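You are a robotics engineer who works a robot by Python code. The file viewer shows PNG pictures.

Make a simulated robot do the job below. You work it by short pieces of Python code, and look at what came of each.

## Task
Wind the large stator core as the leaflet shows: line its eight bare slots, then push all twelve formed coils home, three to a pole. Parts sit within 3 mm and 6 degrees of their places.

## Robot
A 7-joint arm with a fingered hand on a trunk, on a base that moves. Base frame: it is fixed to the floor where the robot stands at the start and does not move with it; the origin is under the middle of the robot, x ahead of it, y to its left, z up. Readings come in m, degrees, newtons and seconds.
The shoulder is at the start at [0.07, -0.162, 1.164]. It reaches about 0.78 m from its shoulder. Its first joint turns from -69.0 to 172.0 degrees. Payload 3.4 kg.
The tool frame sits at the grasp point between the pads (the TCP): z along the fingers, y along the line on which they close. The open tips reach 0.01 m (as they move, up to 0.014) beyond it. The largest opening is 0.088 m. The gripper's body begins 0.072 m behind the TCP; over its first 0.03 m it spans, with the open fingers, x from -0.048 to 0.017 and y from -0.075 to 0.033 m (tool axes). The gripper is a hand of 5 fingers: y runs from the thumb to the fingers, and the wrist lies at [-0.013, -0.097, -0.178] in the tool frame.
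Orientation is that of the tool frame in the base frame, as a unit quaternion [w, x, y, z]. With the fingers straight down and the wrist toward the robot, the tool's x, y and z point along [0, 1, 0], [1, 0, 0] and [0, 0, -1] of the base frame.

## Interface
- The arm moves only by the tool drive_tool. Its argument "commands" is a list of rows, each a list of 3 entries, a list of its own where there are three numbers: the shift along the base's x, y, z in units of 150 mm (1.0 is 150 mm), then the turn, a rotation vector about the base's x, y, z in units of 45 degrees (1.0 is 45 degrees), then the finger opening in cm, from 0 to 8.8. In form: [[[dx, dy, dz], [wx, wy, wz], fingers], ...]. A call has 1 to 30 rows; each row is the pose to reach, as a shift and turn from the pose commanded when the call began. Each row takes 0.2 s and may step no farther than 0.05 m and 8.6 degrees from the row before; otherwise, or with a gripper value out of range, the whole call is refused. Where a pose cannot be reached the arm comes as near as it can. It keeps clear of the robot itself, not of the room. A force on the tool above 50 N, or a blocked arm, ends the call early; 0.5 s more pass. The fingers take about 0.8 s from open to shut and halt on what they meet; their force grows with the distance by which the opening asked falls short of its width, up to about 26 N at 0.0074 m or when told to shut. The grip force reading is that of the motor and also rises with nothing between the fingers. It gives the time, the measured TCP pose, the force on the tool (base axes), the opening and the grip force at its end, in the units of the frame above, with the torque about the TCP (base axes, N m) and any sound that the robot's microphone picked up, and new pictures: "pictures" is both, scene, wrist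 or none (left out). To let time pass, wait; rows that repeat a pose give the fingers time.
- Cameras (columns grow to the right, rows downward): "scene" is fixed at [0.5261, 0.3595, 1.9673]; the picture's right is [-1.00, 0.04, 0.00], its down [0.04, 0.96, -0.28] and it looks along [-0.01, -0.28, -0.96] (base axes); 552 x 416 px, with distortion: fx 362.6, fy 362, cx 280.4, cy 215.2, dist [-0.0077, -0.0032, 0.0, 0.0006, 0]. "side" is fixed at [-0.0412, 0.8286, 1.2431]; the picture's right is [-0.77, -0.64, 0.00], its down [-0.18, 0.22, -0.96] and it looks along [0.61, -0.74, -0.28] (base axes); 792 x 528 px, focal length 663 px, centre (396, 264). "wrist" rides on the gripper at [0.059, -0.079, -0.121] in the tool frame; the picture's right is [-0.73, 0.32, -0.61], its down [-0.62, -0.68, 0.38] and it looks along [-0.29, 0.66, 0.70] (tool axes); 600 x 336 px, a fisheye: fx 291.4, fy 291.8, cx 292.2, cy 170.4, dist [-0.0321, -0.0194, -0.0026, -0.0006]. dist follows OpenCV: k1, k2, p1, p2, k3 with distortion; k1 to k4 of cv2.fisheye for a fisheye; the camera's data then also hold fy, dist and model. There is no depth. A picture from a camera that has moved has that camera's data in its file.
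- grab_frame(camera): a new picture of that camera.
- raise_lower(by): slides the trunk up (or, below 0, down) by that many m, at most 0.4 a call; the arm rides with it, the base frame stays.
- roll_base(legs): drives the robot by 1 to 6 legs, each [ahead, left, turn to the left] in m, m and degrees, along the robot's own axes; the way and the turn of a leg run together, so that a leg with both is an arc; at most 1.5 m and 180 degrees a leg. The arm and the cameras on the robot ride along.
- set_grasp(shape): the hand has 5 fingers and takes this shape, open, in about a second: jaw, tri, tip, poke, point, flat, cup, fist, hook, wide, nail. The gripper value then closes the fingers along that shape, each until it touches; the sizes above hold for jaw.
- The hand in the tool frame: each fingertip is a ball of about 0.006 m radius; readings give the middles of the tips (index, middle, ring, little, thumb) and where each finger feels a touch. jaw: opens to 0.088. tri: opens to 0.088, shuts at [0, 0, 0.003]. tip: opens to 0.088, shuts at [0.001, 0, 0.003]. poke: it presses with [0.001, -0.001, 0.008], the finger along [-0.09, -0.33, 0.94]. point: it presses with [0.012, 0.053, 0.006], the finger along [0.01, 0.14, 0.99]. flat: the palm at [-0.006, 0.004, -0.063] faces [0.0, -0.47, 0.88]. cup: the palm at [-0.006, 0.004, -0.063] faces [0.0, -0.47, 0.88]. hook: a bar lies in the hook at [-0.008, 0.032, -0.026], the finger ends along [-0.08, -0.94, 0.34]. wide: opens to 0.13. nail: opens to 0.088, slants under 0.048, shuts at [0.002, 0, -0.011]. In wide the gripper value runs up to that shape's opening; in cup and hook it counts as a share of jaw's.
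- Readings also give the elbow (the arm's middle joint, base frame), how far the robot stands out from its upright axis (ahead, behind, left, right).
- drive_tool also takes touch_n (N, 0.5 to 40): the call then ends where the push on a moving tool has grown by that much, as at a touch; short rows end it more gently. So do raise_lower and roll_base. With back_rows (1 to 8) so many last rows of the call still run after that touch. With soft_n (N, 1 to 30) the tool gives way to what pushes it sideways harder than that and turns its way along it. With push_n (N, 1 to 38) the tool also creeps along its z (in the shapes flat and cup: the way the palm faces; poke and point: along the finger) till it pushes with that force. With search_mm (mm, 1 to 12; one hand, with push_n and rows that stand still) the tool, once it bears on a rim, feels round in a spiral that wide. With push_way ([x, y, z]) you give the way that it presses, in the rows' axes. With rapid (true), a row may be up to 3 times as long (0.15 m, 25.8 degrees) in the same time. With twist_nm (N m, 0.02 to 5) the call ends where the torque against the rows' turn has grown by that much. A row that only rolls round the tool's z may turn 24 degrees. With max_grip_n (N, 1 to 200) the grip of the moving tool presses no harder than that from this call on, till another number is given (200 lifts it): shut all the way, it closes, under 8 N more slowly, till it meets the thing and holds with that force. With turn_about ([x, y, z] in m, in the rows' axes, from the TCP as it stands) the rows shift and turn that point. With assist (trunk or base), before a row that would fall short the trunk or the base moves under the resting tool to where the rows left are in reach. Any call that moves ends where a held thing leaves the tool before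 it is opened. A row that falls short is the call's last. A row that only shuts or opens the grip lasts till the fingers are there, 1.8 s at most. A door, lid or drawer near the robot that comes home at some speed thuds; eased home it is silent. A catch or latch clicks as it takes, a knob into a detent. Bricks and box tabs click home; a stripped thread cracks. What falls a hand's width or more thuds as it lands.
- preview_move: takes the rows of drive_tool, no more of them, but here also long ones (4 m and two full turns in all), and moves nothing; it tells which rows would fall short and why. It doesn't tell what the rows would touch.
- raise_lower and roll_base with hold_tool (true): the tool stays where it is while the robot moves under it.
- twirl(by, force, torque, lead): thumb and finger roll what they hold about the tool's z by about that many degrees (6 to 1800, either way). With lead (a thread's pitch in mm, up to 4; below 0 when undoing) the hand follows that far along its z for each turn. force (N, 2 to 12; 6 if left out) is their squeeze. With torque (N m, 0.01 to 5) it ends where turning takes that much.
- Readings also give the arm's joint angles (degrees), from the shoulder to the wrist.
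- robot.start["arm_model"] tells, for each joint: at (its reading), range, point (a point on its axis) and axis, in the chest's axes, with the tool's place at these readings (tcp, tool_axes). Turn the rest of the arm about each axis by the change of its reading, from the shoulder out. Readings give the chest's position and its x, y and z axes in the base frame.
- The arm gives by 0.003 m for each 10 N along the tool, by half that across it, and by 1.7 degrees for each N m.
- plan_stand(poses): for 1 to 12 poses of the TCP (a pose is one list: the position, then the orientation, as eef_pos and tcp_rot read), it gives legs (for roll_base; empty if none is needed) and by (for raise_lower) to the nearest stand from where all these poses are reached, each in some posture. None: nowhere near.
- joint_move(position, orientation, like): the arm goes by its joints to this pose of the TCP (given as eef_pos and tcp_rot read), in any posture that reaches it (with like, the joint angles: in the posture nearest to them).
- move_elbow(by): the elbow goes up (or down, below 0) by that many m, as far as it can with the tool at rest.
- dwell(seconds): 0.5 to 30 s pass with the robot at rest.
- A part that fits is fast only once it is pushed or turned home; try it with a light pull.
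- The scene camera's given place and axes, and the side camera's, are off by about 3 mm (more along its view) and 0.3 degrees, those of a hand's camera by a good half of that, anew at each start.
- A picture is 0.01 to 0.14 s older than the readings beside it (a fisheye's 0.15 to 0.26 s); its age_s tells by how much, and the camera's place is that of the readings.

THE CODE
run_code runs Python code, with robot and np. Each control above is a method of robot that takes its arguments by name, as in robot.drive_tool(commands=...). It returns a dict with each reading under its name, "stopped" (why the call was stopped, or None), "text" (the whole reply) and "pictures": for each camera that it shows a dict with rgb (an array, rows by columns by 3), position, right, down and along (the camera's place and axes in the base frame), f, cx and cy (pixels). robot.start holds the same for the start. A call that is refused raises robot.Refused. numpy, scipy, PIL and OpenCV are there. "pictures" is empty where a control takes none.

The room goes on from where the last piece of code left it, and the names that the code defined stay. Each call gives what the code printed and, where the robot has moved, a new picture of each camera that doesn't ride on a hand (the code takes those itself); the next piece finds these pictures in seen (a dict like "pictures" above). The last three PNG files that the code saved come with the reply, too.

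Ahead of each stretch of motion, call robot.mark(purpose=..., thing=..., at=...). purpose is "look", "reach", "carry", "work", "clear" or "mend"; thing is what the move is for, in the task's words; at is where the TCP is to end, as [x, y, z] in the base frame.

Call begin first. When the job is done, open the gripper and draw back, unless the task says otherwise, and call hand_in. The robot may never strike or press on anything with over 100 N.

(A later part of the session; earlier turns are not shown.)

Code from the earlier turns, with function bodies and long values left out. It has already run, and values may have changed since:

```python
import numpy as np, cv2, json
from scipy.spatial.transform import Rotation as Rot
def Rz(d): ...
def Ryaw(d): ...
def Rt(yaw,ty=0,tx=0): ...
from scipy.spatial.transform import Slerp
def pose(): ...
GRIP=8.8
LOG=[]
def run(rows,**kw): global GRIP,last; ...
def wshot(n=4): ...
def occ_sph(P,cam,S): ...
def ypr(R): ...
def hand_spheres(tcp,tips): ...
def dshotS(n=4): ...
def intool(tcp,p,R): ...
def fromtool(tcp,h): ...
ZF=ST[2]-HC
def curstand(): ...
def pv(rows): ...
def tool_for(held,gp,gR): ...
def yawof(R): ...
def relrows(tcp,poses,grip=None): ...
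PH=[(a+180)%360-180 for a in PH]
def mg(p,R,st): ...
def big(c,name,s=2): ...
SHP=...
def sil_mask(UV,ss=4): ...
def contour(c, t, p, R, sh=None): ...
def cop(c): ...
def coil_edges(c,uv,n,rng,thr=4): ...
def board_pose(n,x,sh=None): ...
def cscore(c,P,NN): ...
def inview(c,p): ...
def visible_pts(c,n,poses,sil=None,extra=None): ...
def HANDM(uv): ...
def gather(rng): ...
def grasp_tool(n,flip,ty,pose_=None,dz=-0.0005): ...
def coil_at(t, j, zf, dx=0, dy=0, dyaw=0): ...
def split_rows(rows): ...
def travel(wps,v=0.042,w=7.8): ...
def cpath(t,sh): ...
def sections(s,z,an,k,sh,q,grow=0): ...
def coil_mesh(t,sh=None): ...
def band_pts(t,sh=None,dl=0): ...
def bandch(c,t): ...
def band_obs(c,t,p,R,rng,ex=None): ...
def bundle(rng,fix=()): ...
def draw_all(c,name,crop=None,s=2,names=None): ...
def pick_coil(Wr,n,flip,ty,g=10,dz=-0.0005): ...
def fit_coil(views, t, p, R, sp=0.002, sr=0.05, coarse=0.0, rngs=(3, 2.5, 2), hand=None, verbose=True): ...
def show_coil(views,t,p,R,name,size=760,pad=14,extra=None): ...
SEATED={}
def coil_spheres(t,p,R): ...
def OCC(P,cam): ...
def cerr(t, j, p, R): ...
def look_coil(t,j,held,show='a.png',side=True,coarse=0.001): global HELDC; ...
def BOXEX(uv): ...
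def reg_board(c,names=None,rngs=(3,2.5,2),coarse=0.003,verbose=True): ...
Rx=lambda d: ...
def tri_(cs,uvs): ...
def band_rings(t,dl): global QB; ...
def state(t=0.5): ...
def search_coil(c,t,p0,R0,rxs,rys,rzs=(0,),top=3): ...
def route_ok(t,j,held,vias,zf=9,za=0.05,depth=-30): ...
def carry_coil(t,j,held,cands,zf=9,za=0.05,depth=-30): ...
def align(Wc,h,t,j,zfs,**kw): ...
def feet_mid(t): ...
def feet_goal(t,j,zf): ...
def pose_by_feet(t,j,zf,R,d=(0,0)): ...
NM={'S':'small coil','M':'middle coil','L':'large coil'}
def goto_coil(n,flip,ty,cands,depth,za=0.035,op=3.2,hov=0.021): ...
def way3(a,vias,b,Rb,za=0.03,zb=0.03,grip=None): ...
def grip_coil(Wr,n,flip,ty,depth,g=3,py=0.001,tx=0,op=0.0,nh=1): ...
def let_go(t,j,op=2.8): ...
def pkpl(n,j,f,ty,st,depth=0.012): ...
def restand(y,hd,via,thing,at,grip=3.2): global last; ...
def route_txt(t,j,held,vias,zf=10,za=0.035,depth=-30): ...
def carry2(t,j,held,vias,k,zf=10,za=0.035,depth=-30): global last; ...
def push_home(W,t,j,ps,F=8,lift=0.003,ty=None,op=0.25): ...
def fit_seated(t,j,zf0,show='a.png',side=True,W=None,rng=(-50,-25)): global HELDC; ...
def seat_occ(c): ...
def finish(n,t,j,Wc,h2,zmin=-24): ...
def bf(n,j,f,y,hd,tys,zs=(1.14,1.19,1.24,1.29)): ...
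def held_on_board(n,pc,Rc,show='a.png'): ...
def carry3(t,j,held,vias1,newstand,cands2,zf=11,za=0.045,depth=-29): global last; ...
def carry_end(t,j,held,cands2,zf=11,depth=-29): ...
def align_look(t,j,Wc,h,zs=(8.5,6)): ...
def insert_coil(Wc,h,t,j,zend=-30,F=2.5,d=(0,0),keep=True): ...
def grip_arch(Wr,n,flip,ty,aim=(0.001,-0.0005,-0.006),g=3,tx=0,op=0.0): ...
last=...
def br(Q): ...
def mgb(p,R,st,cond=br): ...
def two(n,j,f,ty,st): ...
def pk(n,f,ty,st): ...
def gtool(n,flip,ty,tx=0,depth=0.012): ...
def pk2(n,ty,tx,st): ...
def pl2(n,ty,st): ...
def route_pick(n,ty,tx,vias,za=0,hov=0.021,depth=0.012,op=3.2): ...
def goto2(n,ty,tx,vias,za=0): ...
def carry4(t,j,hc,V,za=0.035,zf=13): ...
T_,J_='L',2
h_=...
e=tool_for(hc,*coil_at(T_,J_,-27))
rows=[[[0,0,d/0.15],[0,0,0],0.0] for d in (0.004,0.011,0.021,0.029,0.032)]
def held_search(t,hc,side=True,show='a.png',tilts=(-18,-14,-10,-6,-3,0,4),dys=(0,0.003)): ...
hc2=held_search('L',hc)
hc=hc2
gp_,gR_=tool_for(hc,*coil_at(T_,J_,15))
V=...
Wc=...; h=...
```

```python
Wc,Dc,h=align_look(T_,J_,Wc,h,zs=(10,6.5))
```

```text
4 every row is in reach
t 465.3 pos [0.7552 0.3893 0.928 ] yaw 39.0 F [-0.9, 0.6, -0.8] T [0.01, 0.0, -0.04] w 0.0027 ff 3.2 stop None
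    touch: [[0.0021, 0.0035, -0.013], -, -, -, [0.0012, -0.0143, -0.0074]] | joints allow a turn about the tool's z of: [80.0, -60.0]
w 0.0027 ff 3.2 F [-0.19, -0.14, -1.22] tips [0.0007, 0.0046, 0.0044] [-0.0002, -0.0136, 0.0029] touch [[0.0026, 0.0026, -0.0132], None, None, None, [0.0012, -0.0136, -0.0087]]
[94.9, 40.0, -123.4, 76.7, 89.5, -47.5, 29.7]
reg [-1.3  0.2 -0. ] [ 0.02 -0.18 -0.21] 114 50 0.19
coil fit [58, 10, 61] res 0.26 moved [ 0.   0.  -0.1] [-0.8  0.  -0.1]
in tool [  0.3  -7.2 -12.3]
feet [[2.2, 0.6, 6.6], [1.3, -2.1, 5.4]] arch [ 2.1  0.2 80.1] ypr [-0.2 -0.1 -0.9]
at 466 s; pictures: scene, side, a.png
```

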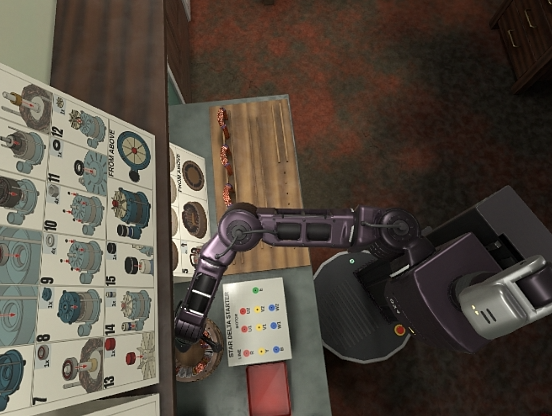

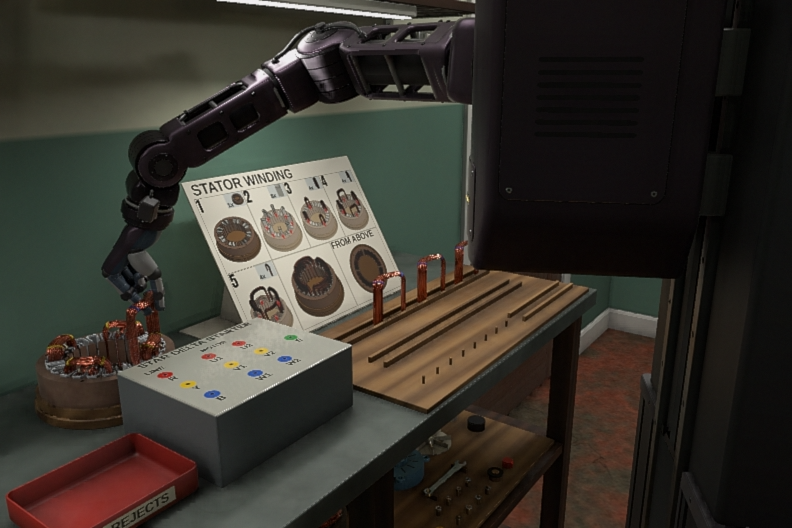

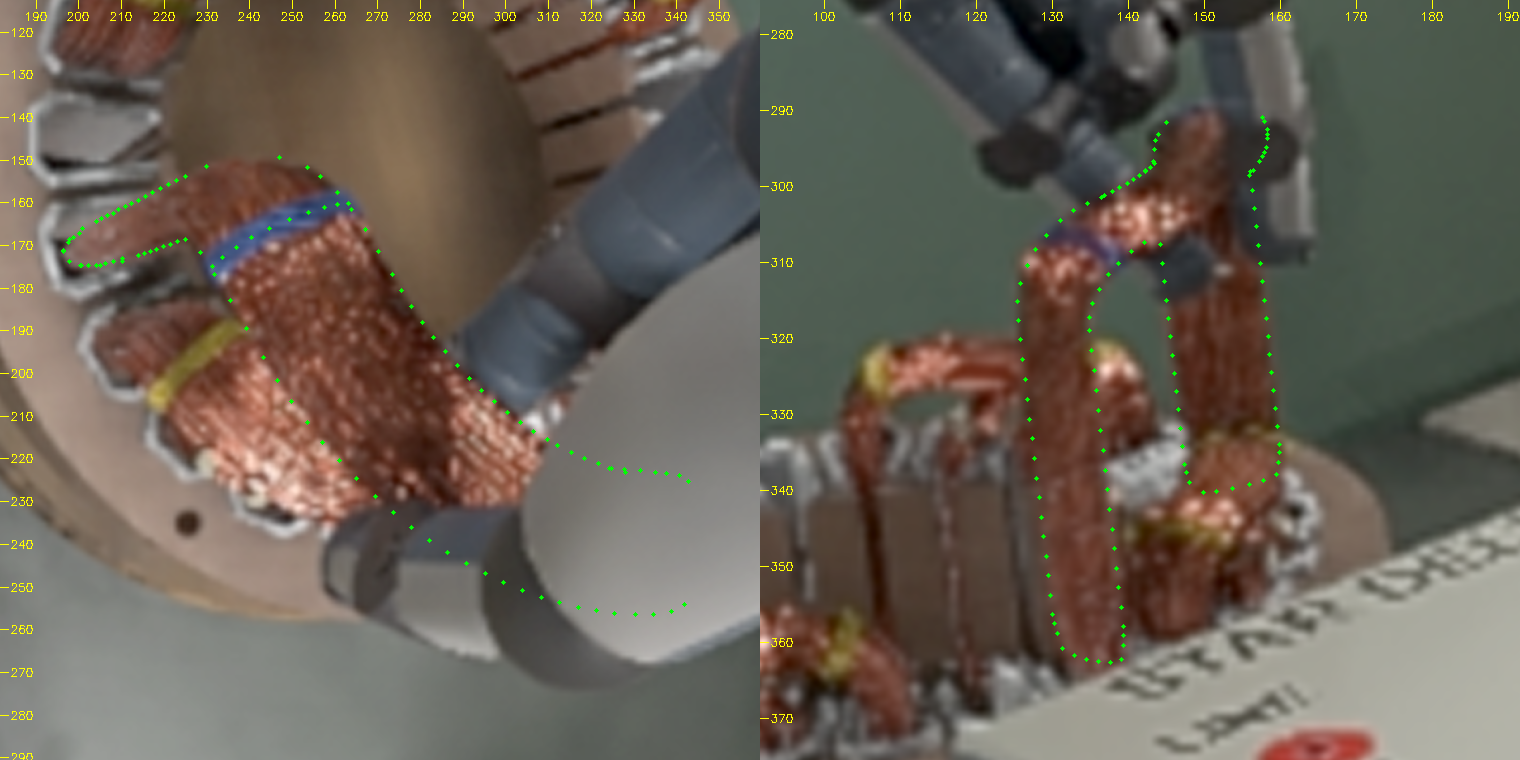

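```python
Wc,Dc,h2=insert_coil(Wc,h,T_,J_,-5)
```

```text
7 every row is in reach
t 467.8 pos [0.7561 0.3916 0.9177] yaw 38.8 F [-0.3, 0.1, -0.8] T [0.01, 0.01, 0.02] w 0.0027 ff 2.8 stop None
    touch: [[0.0021, 0.0031, -0.0126], -, -, -, [0.0017, -0.0141, -0.008]] | joints allow a turn about the tool's z of: [80.0, -60.0]
w 0.0027 ff 3.2 F [0.15, 0.1, -1.46] tips [0.0007, 0.0046, 0.0044] [-0.0002, -0.0136, 0.0029] touch [[0.0019, 0.0029, -0.0123], None, None, None, [0.0012, -0.014, -0.008]]
reg [-1.   0.1 -1.1] [ 0.04 -0.22 -0.13] 106 46 0.2
coil fit [40, 10, 46] res 0.3 moved [-0.2  0.  -0.2] [-0.3 -0.4  0.2]
in tool [  0.3  -7.  -12.2]
feet [[0.0, -0.0, -4.6], [0.0, -0.1, -5.2]] arch [-0.7  0.6 69.3] ypr [-0.  -0.5 -0.5]
at 468 s; pictures: scene, side, a.png
```

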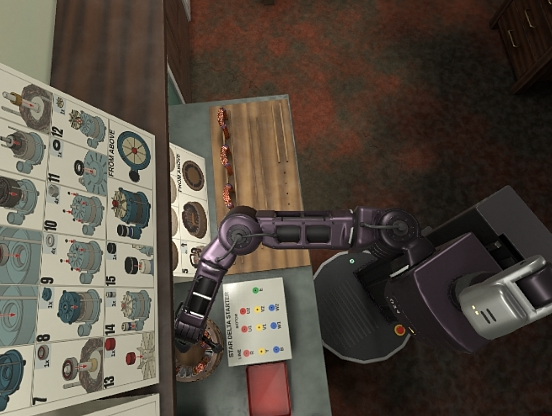

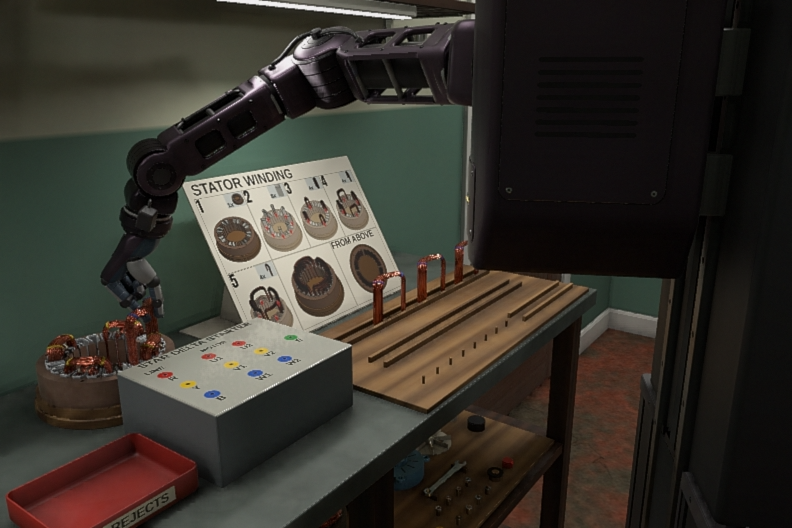

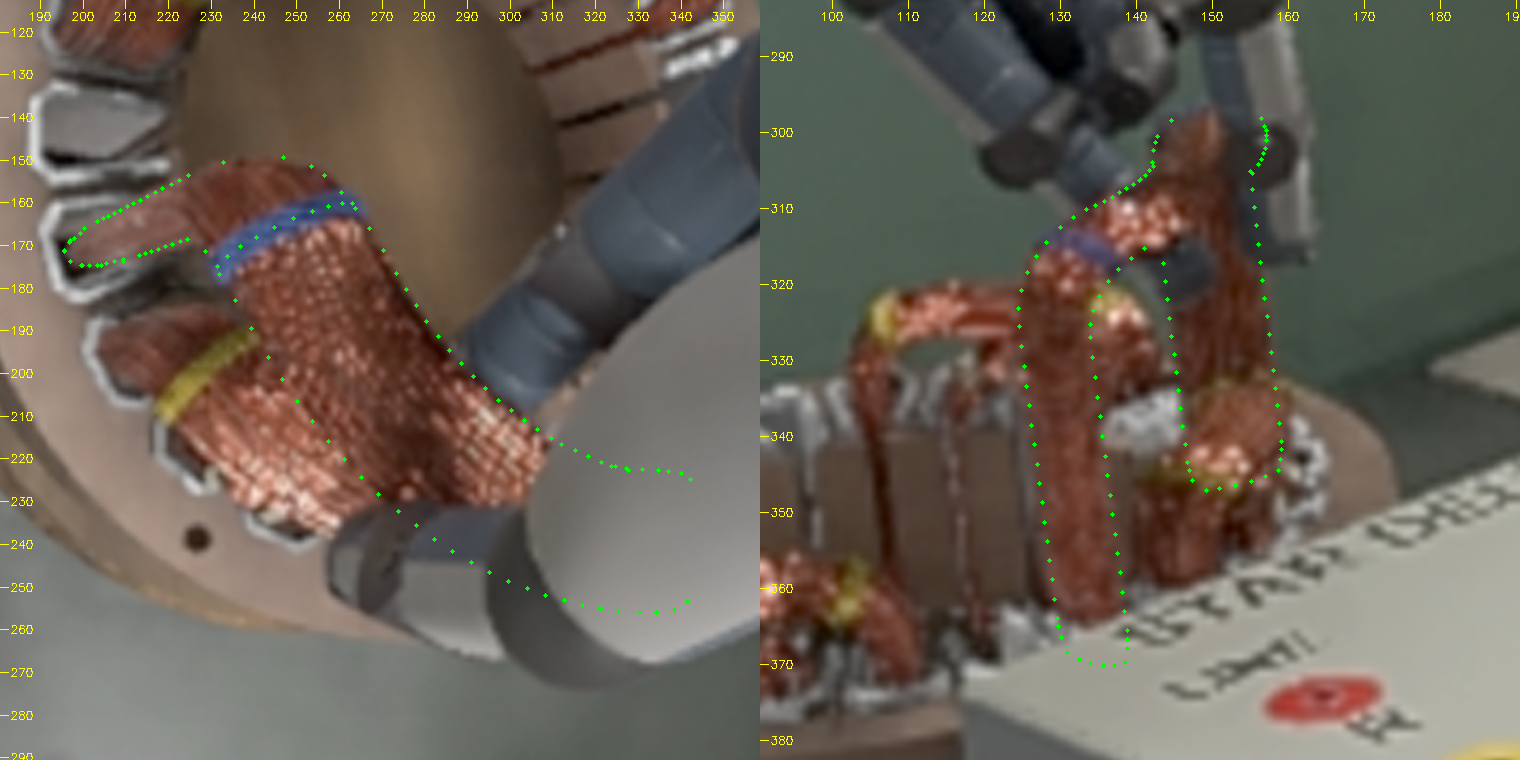

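```python
Wc,Dc,h2=insert_coil(Wc,h2,T_,J_,-22)
pc,Rc_=fromtool(Wc['tcp'],h2); z=(pc+Rc_@feet_mid(T_))[2]*1000-ZF*1000; print(z,LOG[-1]['stopped'])
if z<-18 and not LOG[-1]['stopped']:
    Wq,Dq,ps=let_go(T_,J_,op=3.5)
```

```text
5 every row is in reach
t 469.7 pos [0.7559 0.3901 0.9006] yaw 38.6 F [-0.4, -0.8, -0.7] T [0.03, 0.01, -0.01] w 0.0027 ff 3.0 stop None
    touch: [[0.0018, 0.0029, -0.014], -, -, -, [0.0012, -0.0143, -0.008]] | joints allow a turn about the tool's z of: [80.0, -50.0]
w 0.0027 ff 3.4 F [-0.01, 0.21, -1.04] tips [0.0007, 0.0046, 0.0044] [-0.0002, -0.0136, 0.0029] touch [[0.0015, 0.0035, -0.0143], None, None, None, [0.0003, -0.0138, -0.008]]
reg [-1.7  0.6 -0.4] [-0.01 -0.36 -0.08] 101 44 0.19
coil fit [34, 10, 27] res 0.22 moved [-0.5  0.2 -0.9] [-0.5  0.5  0.4]
in tool [  0.2  -6.2 -11.5]
feet [[-0.2, -1.1, -21.9], [-1.6, 0.3, -22.8]] arch [-0.7  0.2 51.7] ypr [ 0.4  0.3 -0.6]
-22.31614933600531 None
t 471.8 pos [0.7563 0.39   0.9009] yaw 38.8 F [-0.1, 0.3, 0.8] T [0.01, 0.01, -0.01] w 0.0364 ff 0.0 stop None
    mean force: [-0.06, 0.18, -0.53] | joints allow a turn about the tool's z of: [80.0, -50.0]
reg [-0.6  0.5  0.1] [-0.01 -0.04 -0.17] 102 41 0.18
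band scan -45.0
coil fit [26, 10, 20] res 0.28 moved [-1.  -0.7  0.3] [-0.8  0.7  1.8]
feet [[1.1, -1.9, -44.0], [-3.6, -0.0, -45.1]] arch [-0.7 -0.7 29.4] ypr [ 1.8  0.7 -0.8]
at 472 s; pictures: scene, side, a.png, b.png
```

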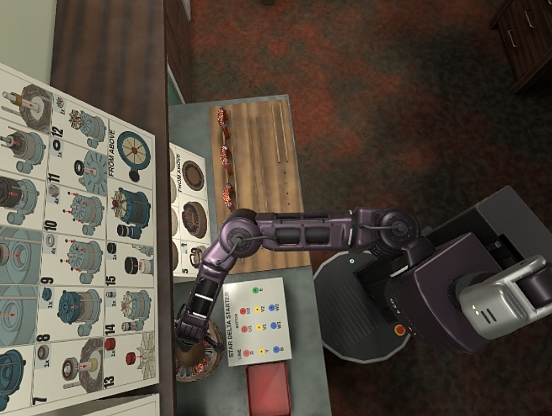

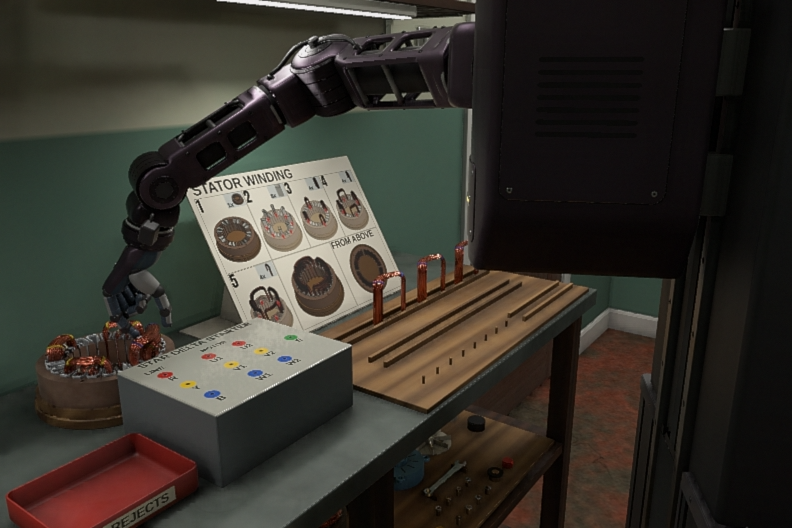

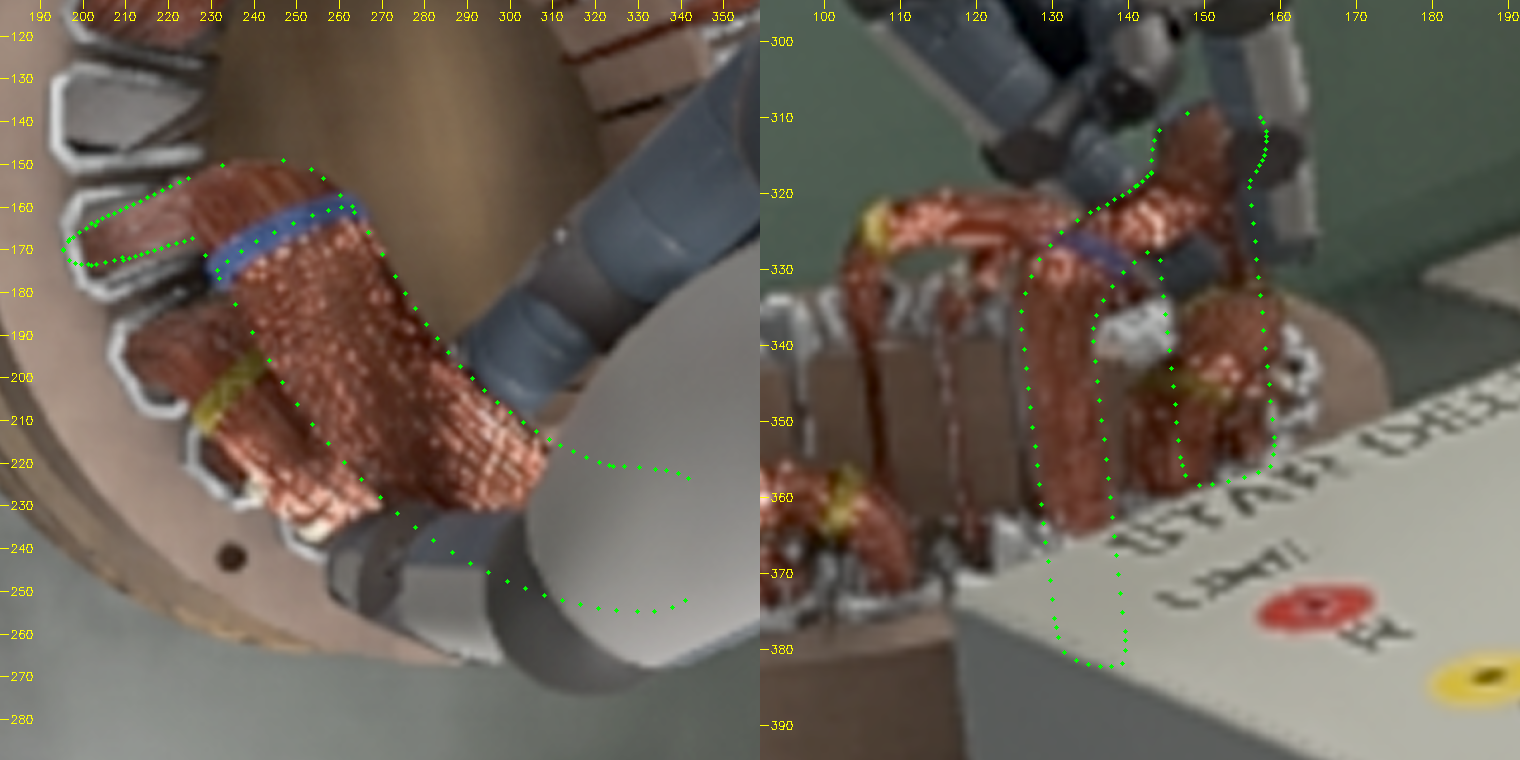

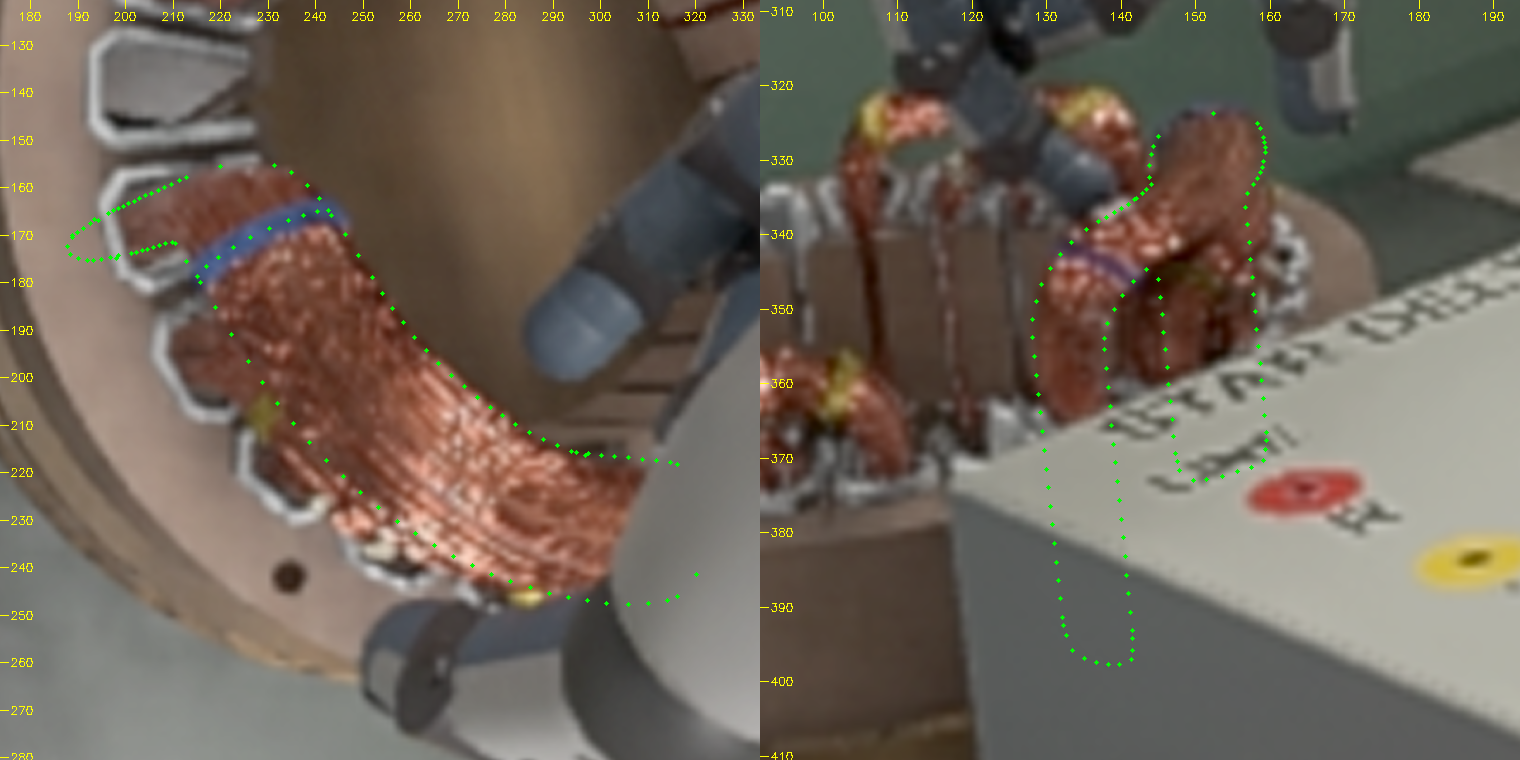

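```python
def push_home2(W,t,j,ps,R2=None,F=8,lift=0.004,op=0.25,din=0.0015):
    p,R=W['tcp']; top=ps[0]+[0,0,SHP['b']]-Rz(PH[j])@[din,0,0]; TP=np.array([0.0005,-0.0005,0.003]); R2=R if R2 is None else R2
    a=top+[0,0,0.0056+lift]-R2@TP; g0=GRIP
    robot.mark(purpose='work',thing=NM[t],at=[float(v) for v in a-[0,0,lift]])
    Rm=Slerp([0,1],Rot.from_matrix(np.array([R,R2])))
    rows=relrows(W['tcp'],[(p+(a-p)*[0.4,0.4,0.7],Rm(0.45).as_matrix())],grip=g0)+relrows(W['tcp'],[(a,Rm(0.9).as_matrix())],grip=g0*0.8)+relrows(W['tcp'],[(a,R2)],grip=op)
    if not pv(rows): return
    run(rows,max_grip_n=10)
    z0=pose()[0][2]; r=run([[[0,0,-d/0.15],[0,0,0],op] for d in (0.004,0.008,0.012,0.015)],touch_n=F)
    p,R=pose(); print('pressed down by',round((z0-p[2])*1000,1),'mm of',lift*1000,'free',[l for l in r['text'].split('\n') if 'sound' in l or 'click' in l])
    print('tips at',round(((p+R@[0,0,0.003])[2]-ZF-SHP['H'+t])*1000,1),'(home about -37)'); return r
r=push_home2(Wq,T_,J_,ps,R2=Rt(40,0,8),lift=0.005)
SEATED['L0']=coil_at(T_,J_,-45.5,dx=0.3)
```

```text
3 every row is in reach
t 473.4 pos [0.7552 0.3911 0.9089] yaw 40.2 F [0.3, -0.2, -0.1] T [0.03, 0.0, -0.01] w 0.0176 ff 0.0 stop None
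    joints allow a turn about the tool's z of: [100.0, -10.0]
t 474.9 pos [0.7565 0.3938 0.9022] yaw 40.1 F [1.5, 0.2, 3.9] T [0.05, -0.04, -0.01] w 0.0038 ff 6.8 stop stopped in row 4: the force on the tool changed by as much as was asked; the commanded pose now lies on the row's line, as far along as the tool got
    touch: [[0.0002, 0.0018, 0.0054], -, -, -, -] | joints allow a turn about the tool's z of: [100.0, 0.0] | stopped in row 4: the force on the tool changed by as much as was asked; the commanded pose now lies on the row's line, as far along as the tool got
pressed down by 6.7 mm of 5.0 free []
tips at -36.6 (home about -37)
at 475 s; pictures: scene, side
```

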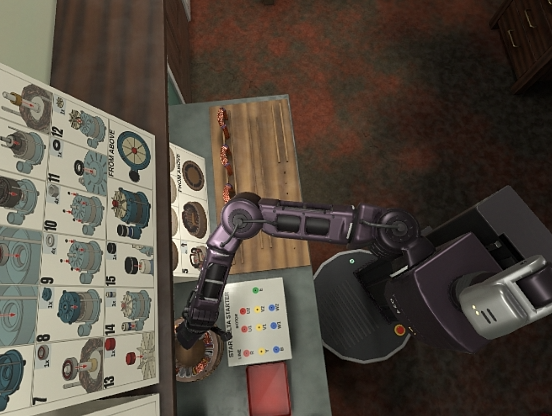

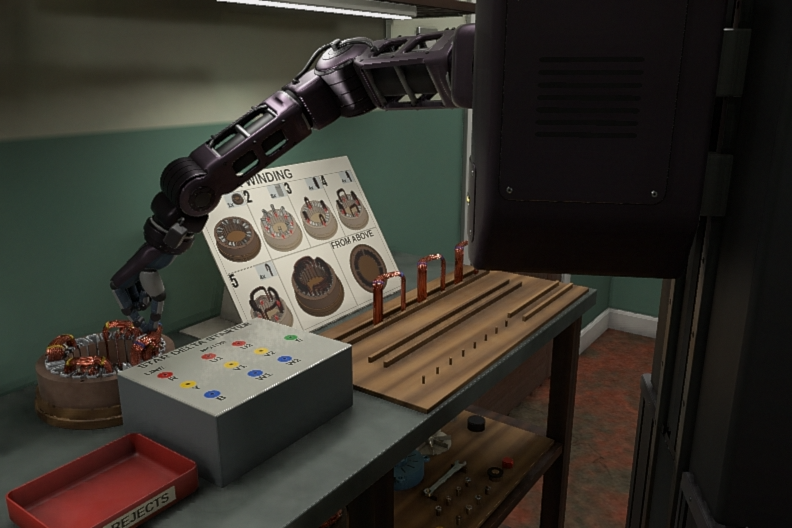

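```python
st=curstand(); print(st)
def plc(n,j,ty,tx,z):
    s=(st[0],st[1],st[2],z); p,Rc=coil_at('L',j,-25); R=Rt(PH[j],ty,tx); return mg(p-R@np.array([0.002,0,-0.010]),R,s)
for j,tys in ((3,(10,16,22,26)),(0,(-10,0,10)),(1,(-26,-20,-12))):
    for ty in tys: print(j,ty,[[plc('L1',j,ty,tx,z) for tx in (0,4,8)] for z in (1.17,1.22,1.27)])
for n in ('L1','L2','L3'):
    print(n,[(ty,[mg(*grasp_tool(n,0,ty,dz=-0.012),(st[0],st[1],st[2],z)) for z in (1.17,1.22,1.27)]) for ty in (-26,-12,0,12,22)])
```

```text
(np.float64(0.1506), np.float64(0.305), np.float64(30.2), 1.2413)
3 10 [[8, 9, 11], [11, 13, 13], [13, 14, 16]]
3 16 [[10, 12, 14], [12, 14, 15], [15, 16, 18]]
3 22 [[11, 13, 15], [13, 16, 17], [16, 17, 20]]
3 26 [[13, 15, 15], [15, 16, 18], [16, 19, 21]]
0 -10 [[34, 31, 28], [37, 34, 31], [37, 28, -1]]
0 0 [[36, 32, 29], [39, 34, 21], [28, -1, -1]]
0 10 [[36, 33, 20], [32, 20, -1], [-1, -1, -1]]
1 -26 [[29, 30, 29], [32, 32, 33], [33, 34, 36]]
1 -20 [[22, 23, 24], [25, 26, 28], [24, 28, 29]]
1 -12 [[12, 14, 16], [13, 16, 18], [-1, -1, 17]]
L1 [(-26, [24, 27, 32]), (-12, [30, 32, 37]), (0, [30, 34, 38]), (12, [30, 33, 40]), (22, [30, 36, 42])]
L2 [(-26, [30, 35, 41]), (-12, [31, 35, 42]), (0, [33, 38, 45]), (12, [36, 14, 20]), (22, [17, -1, -1])]
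L3 [(-26, [36, 20, -1]), (-12, [-1, -1, -1]), (0, [-1, -1, -1]), (12, [-1, -1, -1]), (22, [-1, -1, -1])]
at 475 s; pictures: none, as the robot has not moved
```

```python
cands=[[(0.735,0.30,0.955,32,8),(0.70,0.12,0.955,16,15)],[(0.73,0.30,0.955,35,4),(0.68,0.12,0.955,20,12)]]
Wr=goto_coil('L1',0,19,cands,0.012)
print(last['chest position'])
```

```text
13 every row is in reach
14 every row is in reach
t 478.7 pos [ 0.6861 -0.0261  0.9073] yaw 5.0 F [-0.2, 0.7, 0.1] T [0.01, -0.02, -0.03] w 0.0313 ff 0.0 stop None
    joints allow a turn about the tool's z of: [0.0, -40.0]
    [113.2, 114.3, -135.4, 83.7, 113.3, -30.1, -15.5] [0.3547, -0.094, 1.1861]
board reg [-0.7  0.7  0.7] [-0.01  0.03 -0.19] 131 0.28
coil fit [106, 10] res 0.32 moved [ 0.3  0.  -0.6] [0.1 0.1 0.2]
[ 0.6849 -0.0234  0.8851] [4.7 0.1 0.1]
[0.1496, 0.303, 1.2456]
at 479 s; pictures: scene, side, a.png
```

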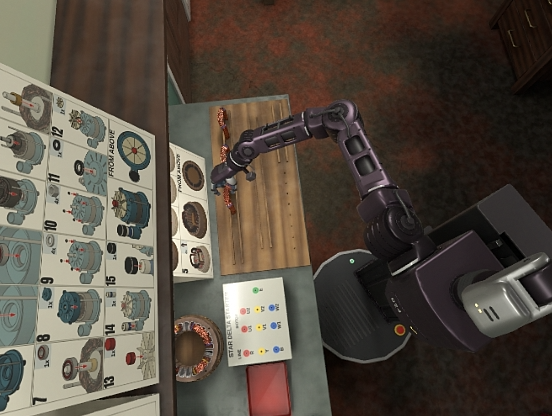

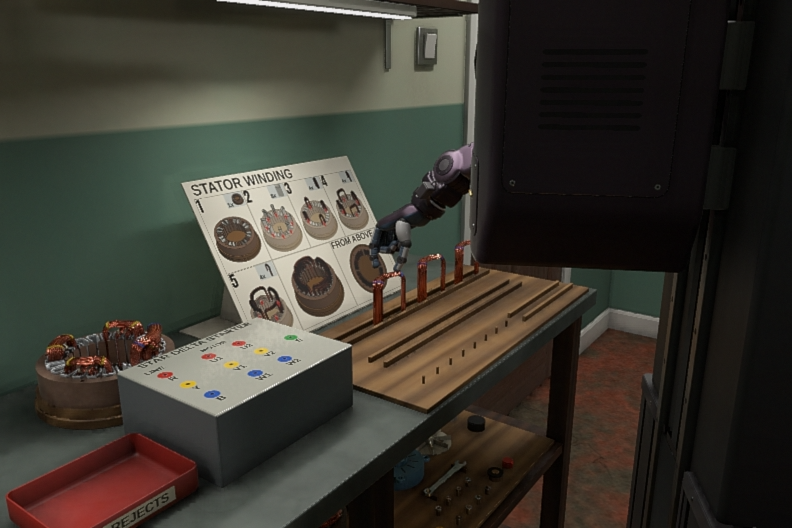

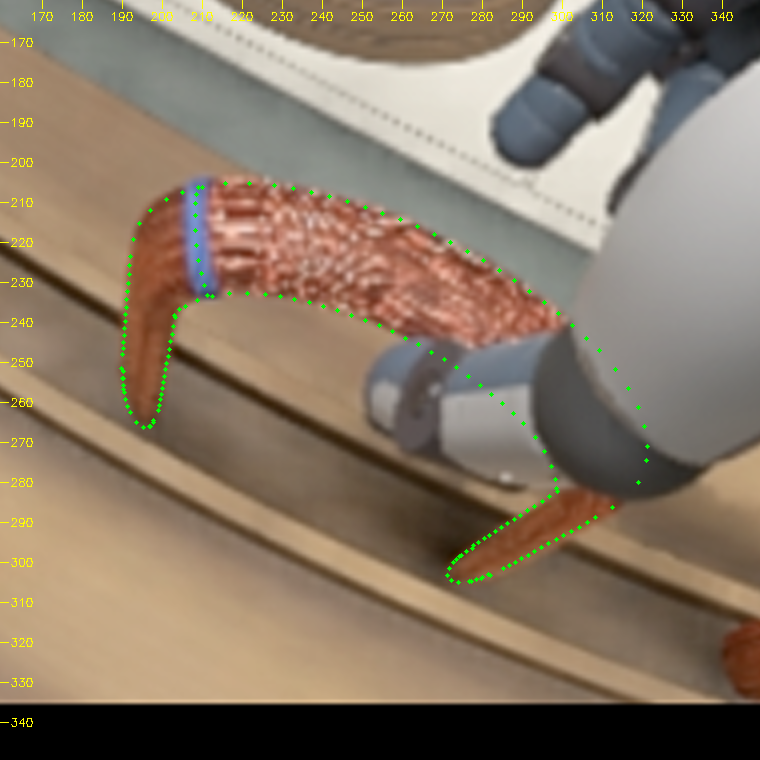

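```python
T_,J_='L',3
hc=grip_arch(Wr,'L1',0,19,aim=(0.001,-0.0008,-0.0055))
print(last['joint angles'])
C=[[(0.68,0.04,0.98,4,19),(0.71,0.17,0.992,-8,19),(0.79,0.32,0.99,-37,19,2)],
   [(0.68,0.04,0.98,8,19),(0.72,0.19,0.992,2,19),(0.80,0.33,0.99,-30,19,2)]]
for v in C: route_ok(T_,J_,hc,v,zf=15,za=0.04)
```

```text
shift [  1.3   3.9 -30.4] turn [ 0.1  0.1 -0. ]
6 every row is in reach
t 482.0 pos [ 0.6854 -0.0242  0.8762] yaw 5.0 F [0.1, 0.4, 0.5] T [0.01, -0.03, 0.01] w 0.0064 ff 2.9 stop None
    mean force: [0.03, -0.12, 0.04] | touch: [[0.0027, 0.0074, -0.0094], -, -, -, [0.0025, -0.0108, -0.0088]] | joints allow a turn about the tool's z of: [10.0, -40.0]
w 0.0017 ff 3.1 F [-0.35, 0.03, -0.23] tips [0.0009, 0.007, 0.0045] [-0.0004, -0.0109, 0.0031] touch [[0.0018, 0.0072, -0.0093], None, None, None, [0.0016, -0.0105, -0.0076]]
coil fit [114, 10] res 0.32 moved [-1.3 -1.   0.6] [ 0.3 -0.2 -0.6]
in tool [ 2.9 -1.7 -9.2] ypr [ 4.2 -0.2  0.3] rise 0.6
[121.0, 114.0, -145.7, 80.0, 116.1, -27.4, -20.4]
13 every row is in reach
14 every row is in reach
at 483 s; pictures: scene, side, a.png
```

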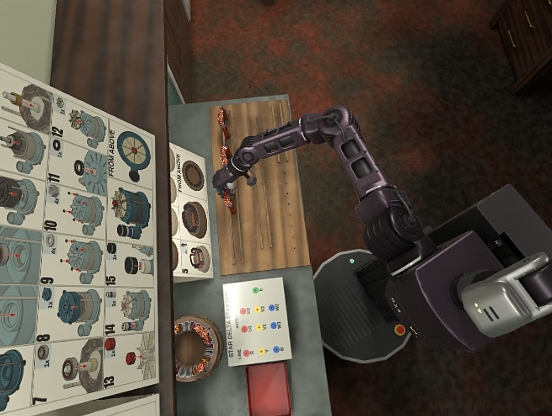

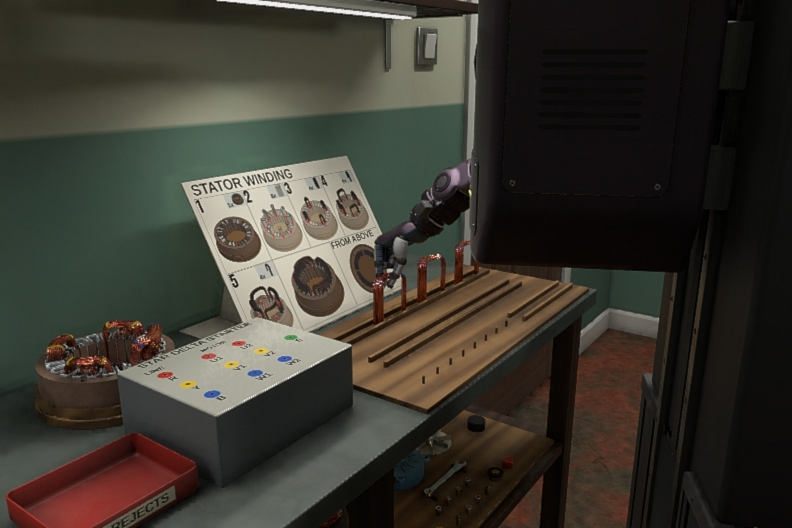

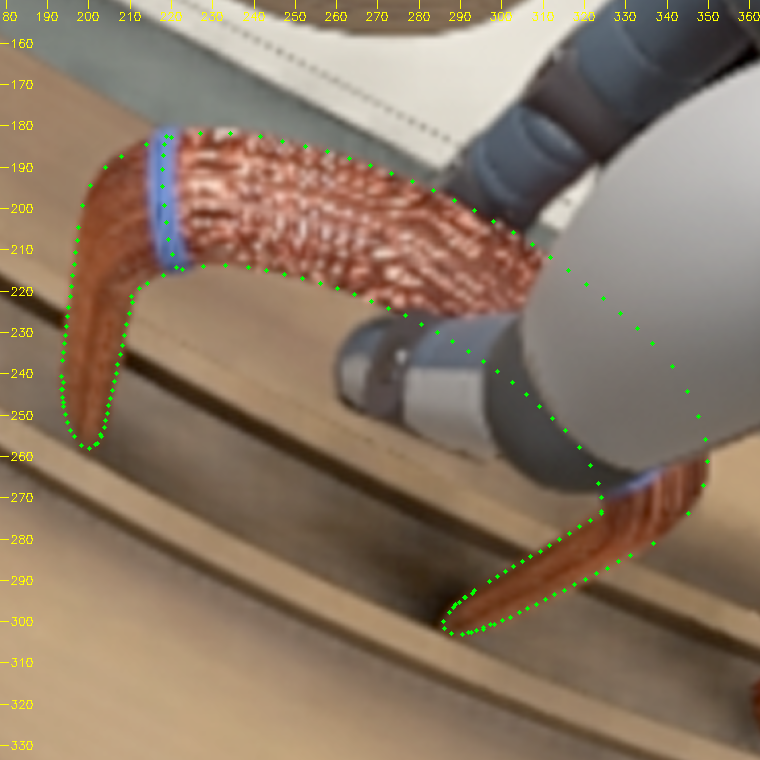

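```python
if carry4(T_,J_,hc,C[0],za=0.04,zf=27):
    h=held_search('L',hc,tilts=(-12,-9,-6,-3,0),dys=(0,))
    Wc,Dc,h=look_coil(T_,J_,h,coarse=0)
```

```text
19 every row is in reach
t 487.4 pos [0.8441 0.3828 0.9537] yaw -47.7 F [-0.8, 0.8, -0.8] T [-0.01, 0.01, -0.02] w 0.0017 ff 3.2 stop None
    touch: [[0.0019, 0.008, -0.0084], -, -, -, [0.0017, -0.0108, -0.0085]] | joints allow a turn about the tool's z of: [50.0, -150.0]
    [83.3, 36.1, -105.6, 70.9, 48.6, -75.1, 133.1] [0.6005, 0.197, 1.2082]
w 0.0017 ff 4.1 F [-0.22, 0.33, -1.11] tips [0.0008, 0.0057, 0.0041] [-0.0004, -0.0109, 0.0031] touch [[0.0018, 0.0074, -0.0093], None, None, None, [0.0024, -0.0106, -0.008]]
score 24.3 in tool [ 3.4 -2.2 -9.6] ypr [-49.7  -1.2  -2.9]
reg [ 0.7 -0.2 -0. ] [-0.07  0.06 -0.27] 82 30 0.19
coil fit [117, 9, 135] res 0.31 moved [ 0.2  0.1 -0.4] [-0.1  0.3  0.2]
in tool [ 3.3 -2.1 -9.2]
feet [[3.0, -2.0, 28.7], [0.2, -4.6, 24.6]] arch [  0.9   0.2 100.9] ypr [-1.3 -0.9 -3. ]
at 488 s; pictures: scene, side, a.png
```

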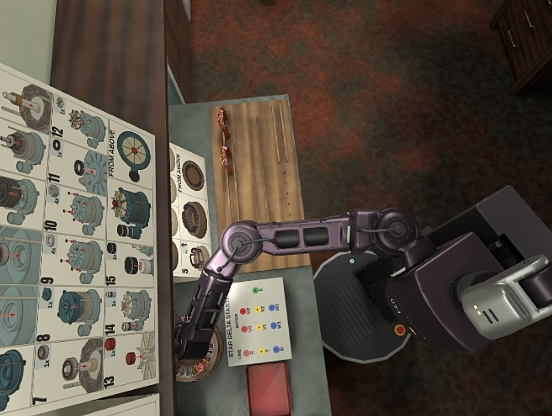

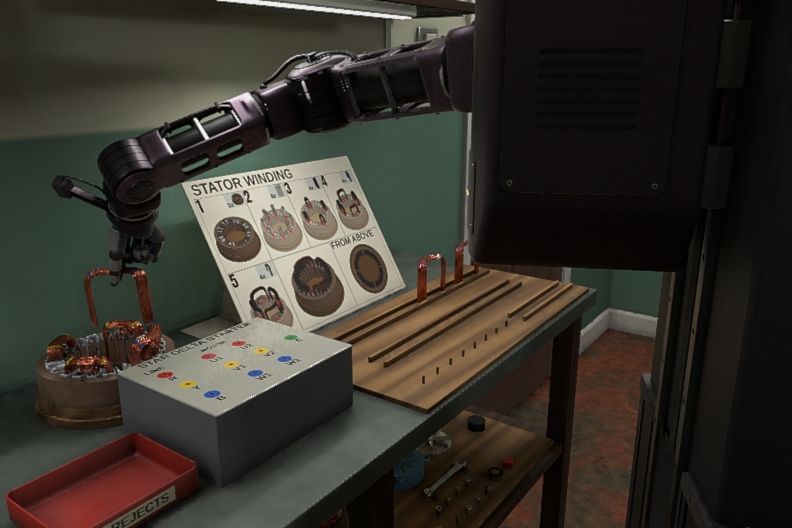

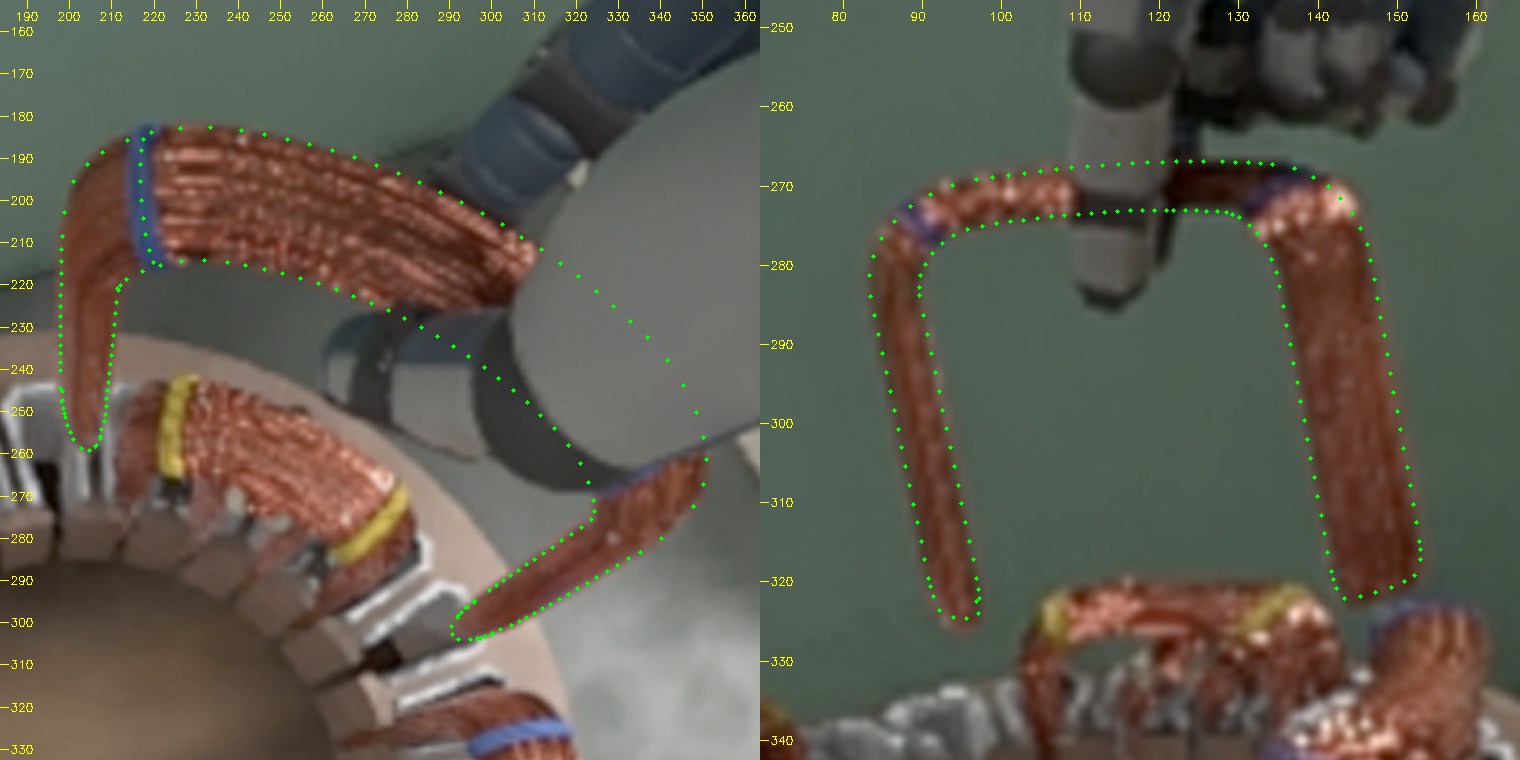

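```python
Wc,Dc,h=align_look(T_,J_,Wc,h,zs=(21,12,6.5))
```

```text
5 every row is in reach
t 489.4 pos [0.8438 0.3838 0.9322] yaw -46.8 F [-0.1, 0.3, -1.7] T [-0.02, -0.01, -0.01] w 0.0017 ff 3.6 stop None
    touch: [[0.0018, 0.0072, -0.0094], -, -, -, [0.0018, -0.0108, -0.0078]] | joints allow a turn about the tool's z of: [50.0, -150.0]
w 0.0017 ff 3.0 F [-0.03, -0.16, -1.12] tips [0.0008, 0.0057, 0.0041] [-0.0004, -0.0109, 0.0031] touch [[0.0023, 0.0061, -0.0089], None, None, None, [0.0018, -0.0113, -0.008]]
[80.4, 36.9, -105.3, 71.4, 45.0, -71.0, 136.7]
reg [ 1.  -1.5 -0.1] [ 0.01  0.01 -0.34] 61 27 0.11
coil fit [110, 9, 117] res 0.3 moved [-0.3 -0.1  0.4] [-1.  -0.   0.1]
in tool [ 3.4 -2.4 -9.6]
feet [[0.4, -1.0, 7.3], [-0.5, -1.0, 6.0]] arch [ 0.1  0.  80.7] ypr [-0.4  0.1 -0.9]
at 490 s; pictures: scene, side, a.png
```

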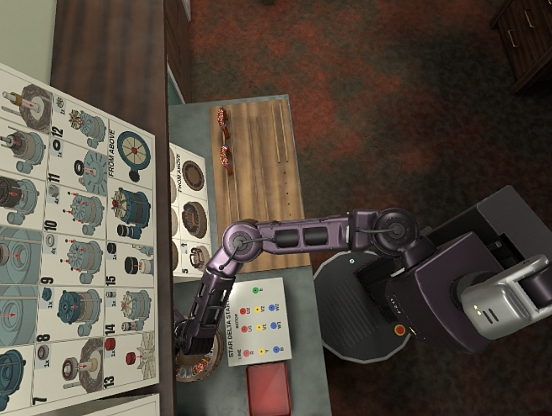

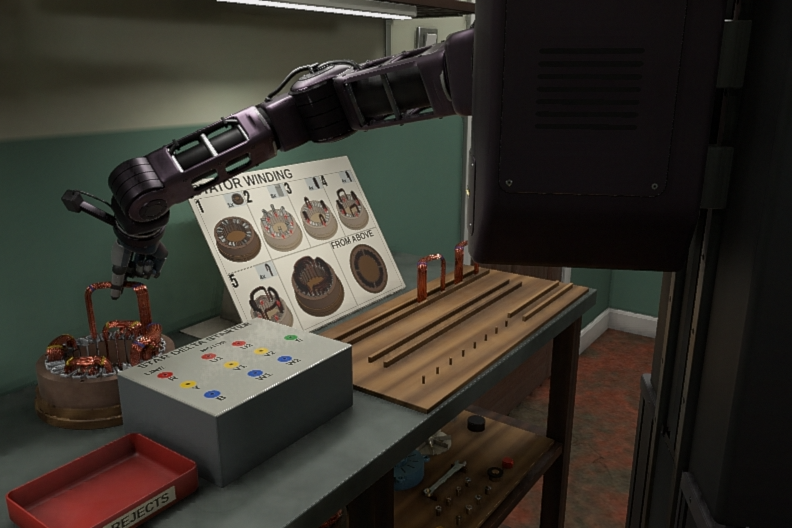

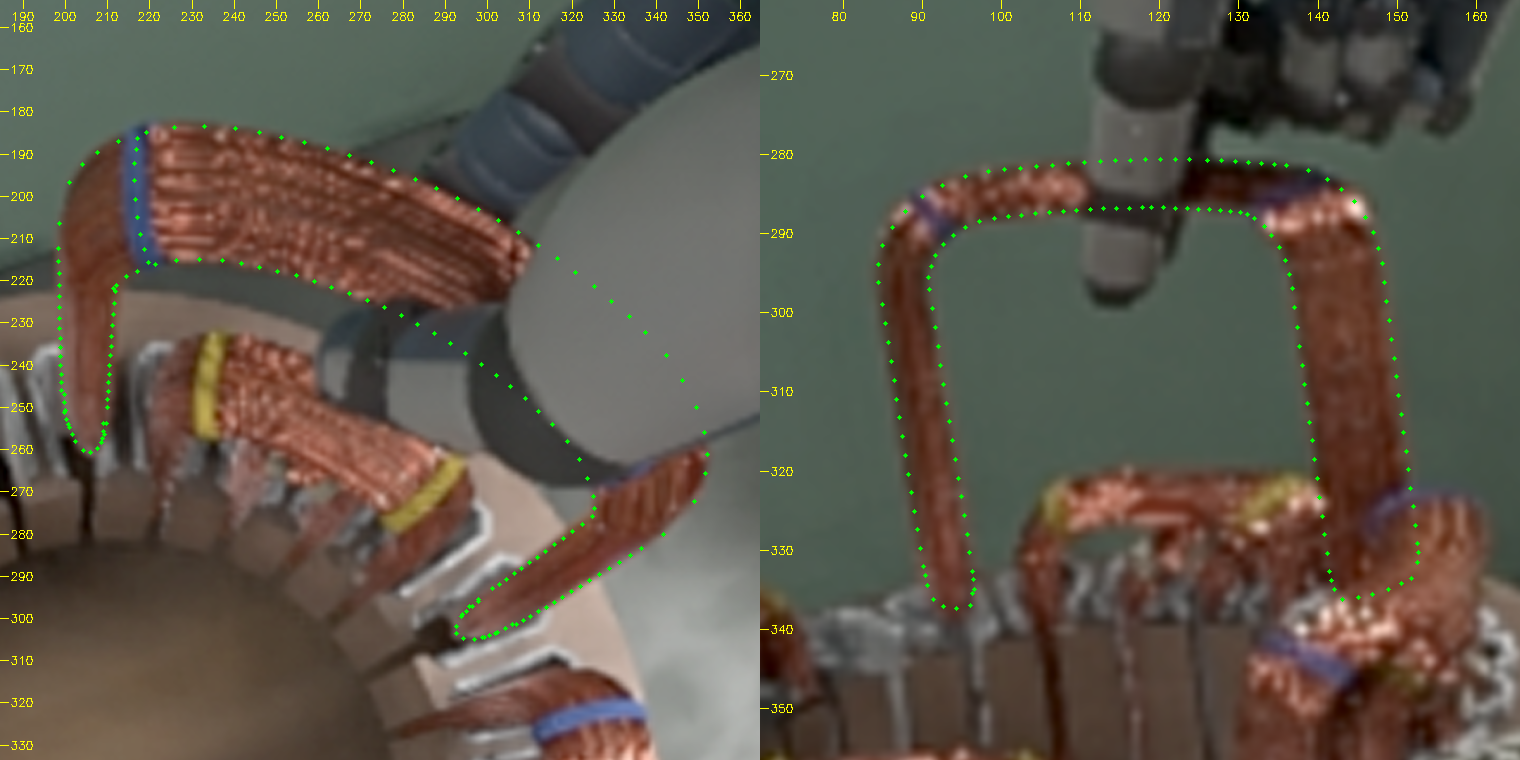

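```python
Wc,Dc,h2=insert_coil(Wc,h,T_,J_,-5)
```

```text
7 every row is in reach
t 491.7 pos [0.8439 0.3851 0.922 ] yaw -46.2 F [0.4, -0.4, -0.2] T [-0.01, -0.03, 0.0] w 0.0017 ff 3.0 stop None
    touch: [[0.0019, 0.0072, -0.0086], -, -, -, [0.0022, -0.0106, -0.0076]] | joints allow a turn about the tool's z of: [50.0, -150.0]
w 0.0017 ff 2.7 F [-0.11, 0.22, -1.28] tips [0.0008, 0.0057, 0.0041] [-0.0004, -0.0109, 0.0031] touch [[0.0026, 0.0067, -0.0097], None, None, None, [0.0027, -0.0109, -0.0078]]
reg [ 1.8 -1.5 -0.9] [ 0.01  0.02 -0.46] 61 21 0.17
coil fit [85, 9, 98] res 0.2 moved [ 0.  -0.1 -0. ] [-0.1  0.4  0.2]
in tool [ 3.4 -2.4 -9.6]
feet [[-0.8, -0.3, -3.8], [-0.8, 0.9, -4.3]] arch [-0.   0.8 69.9] ypr [ 0.3  0.8 -0.4]
at 492 s; pictures: scene, side, a.png
```

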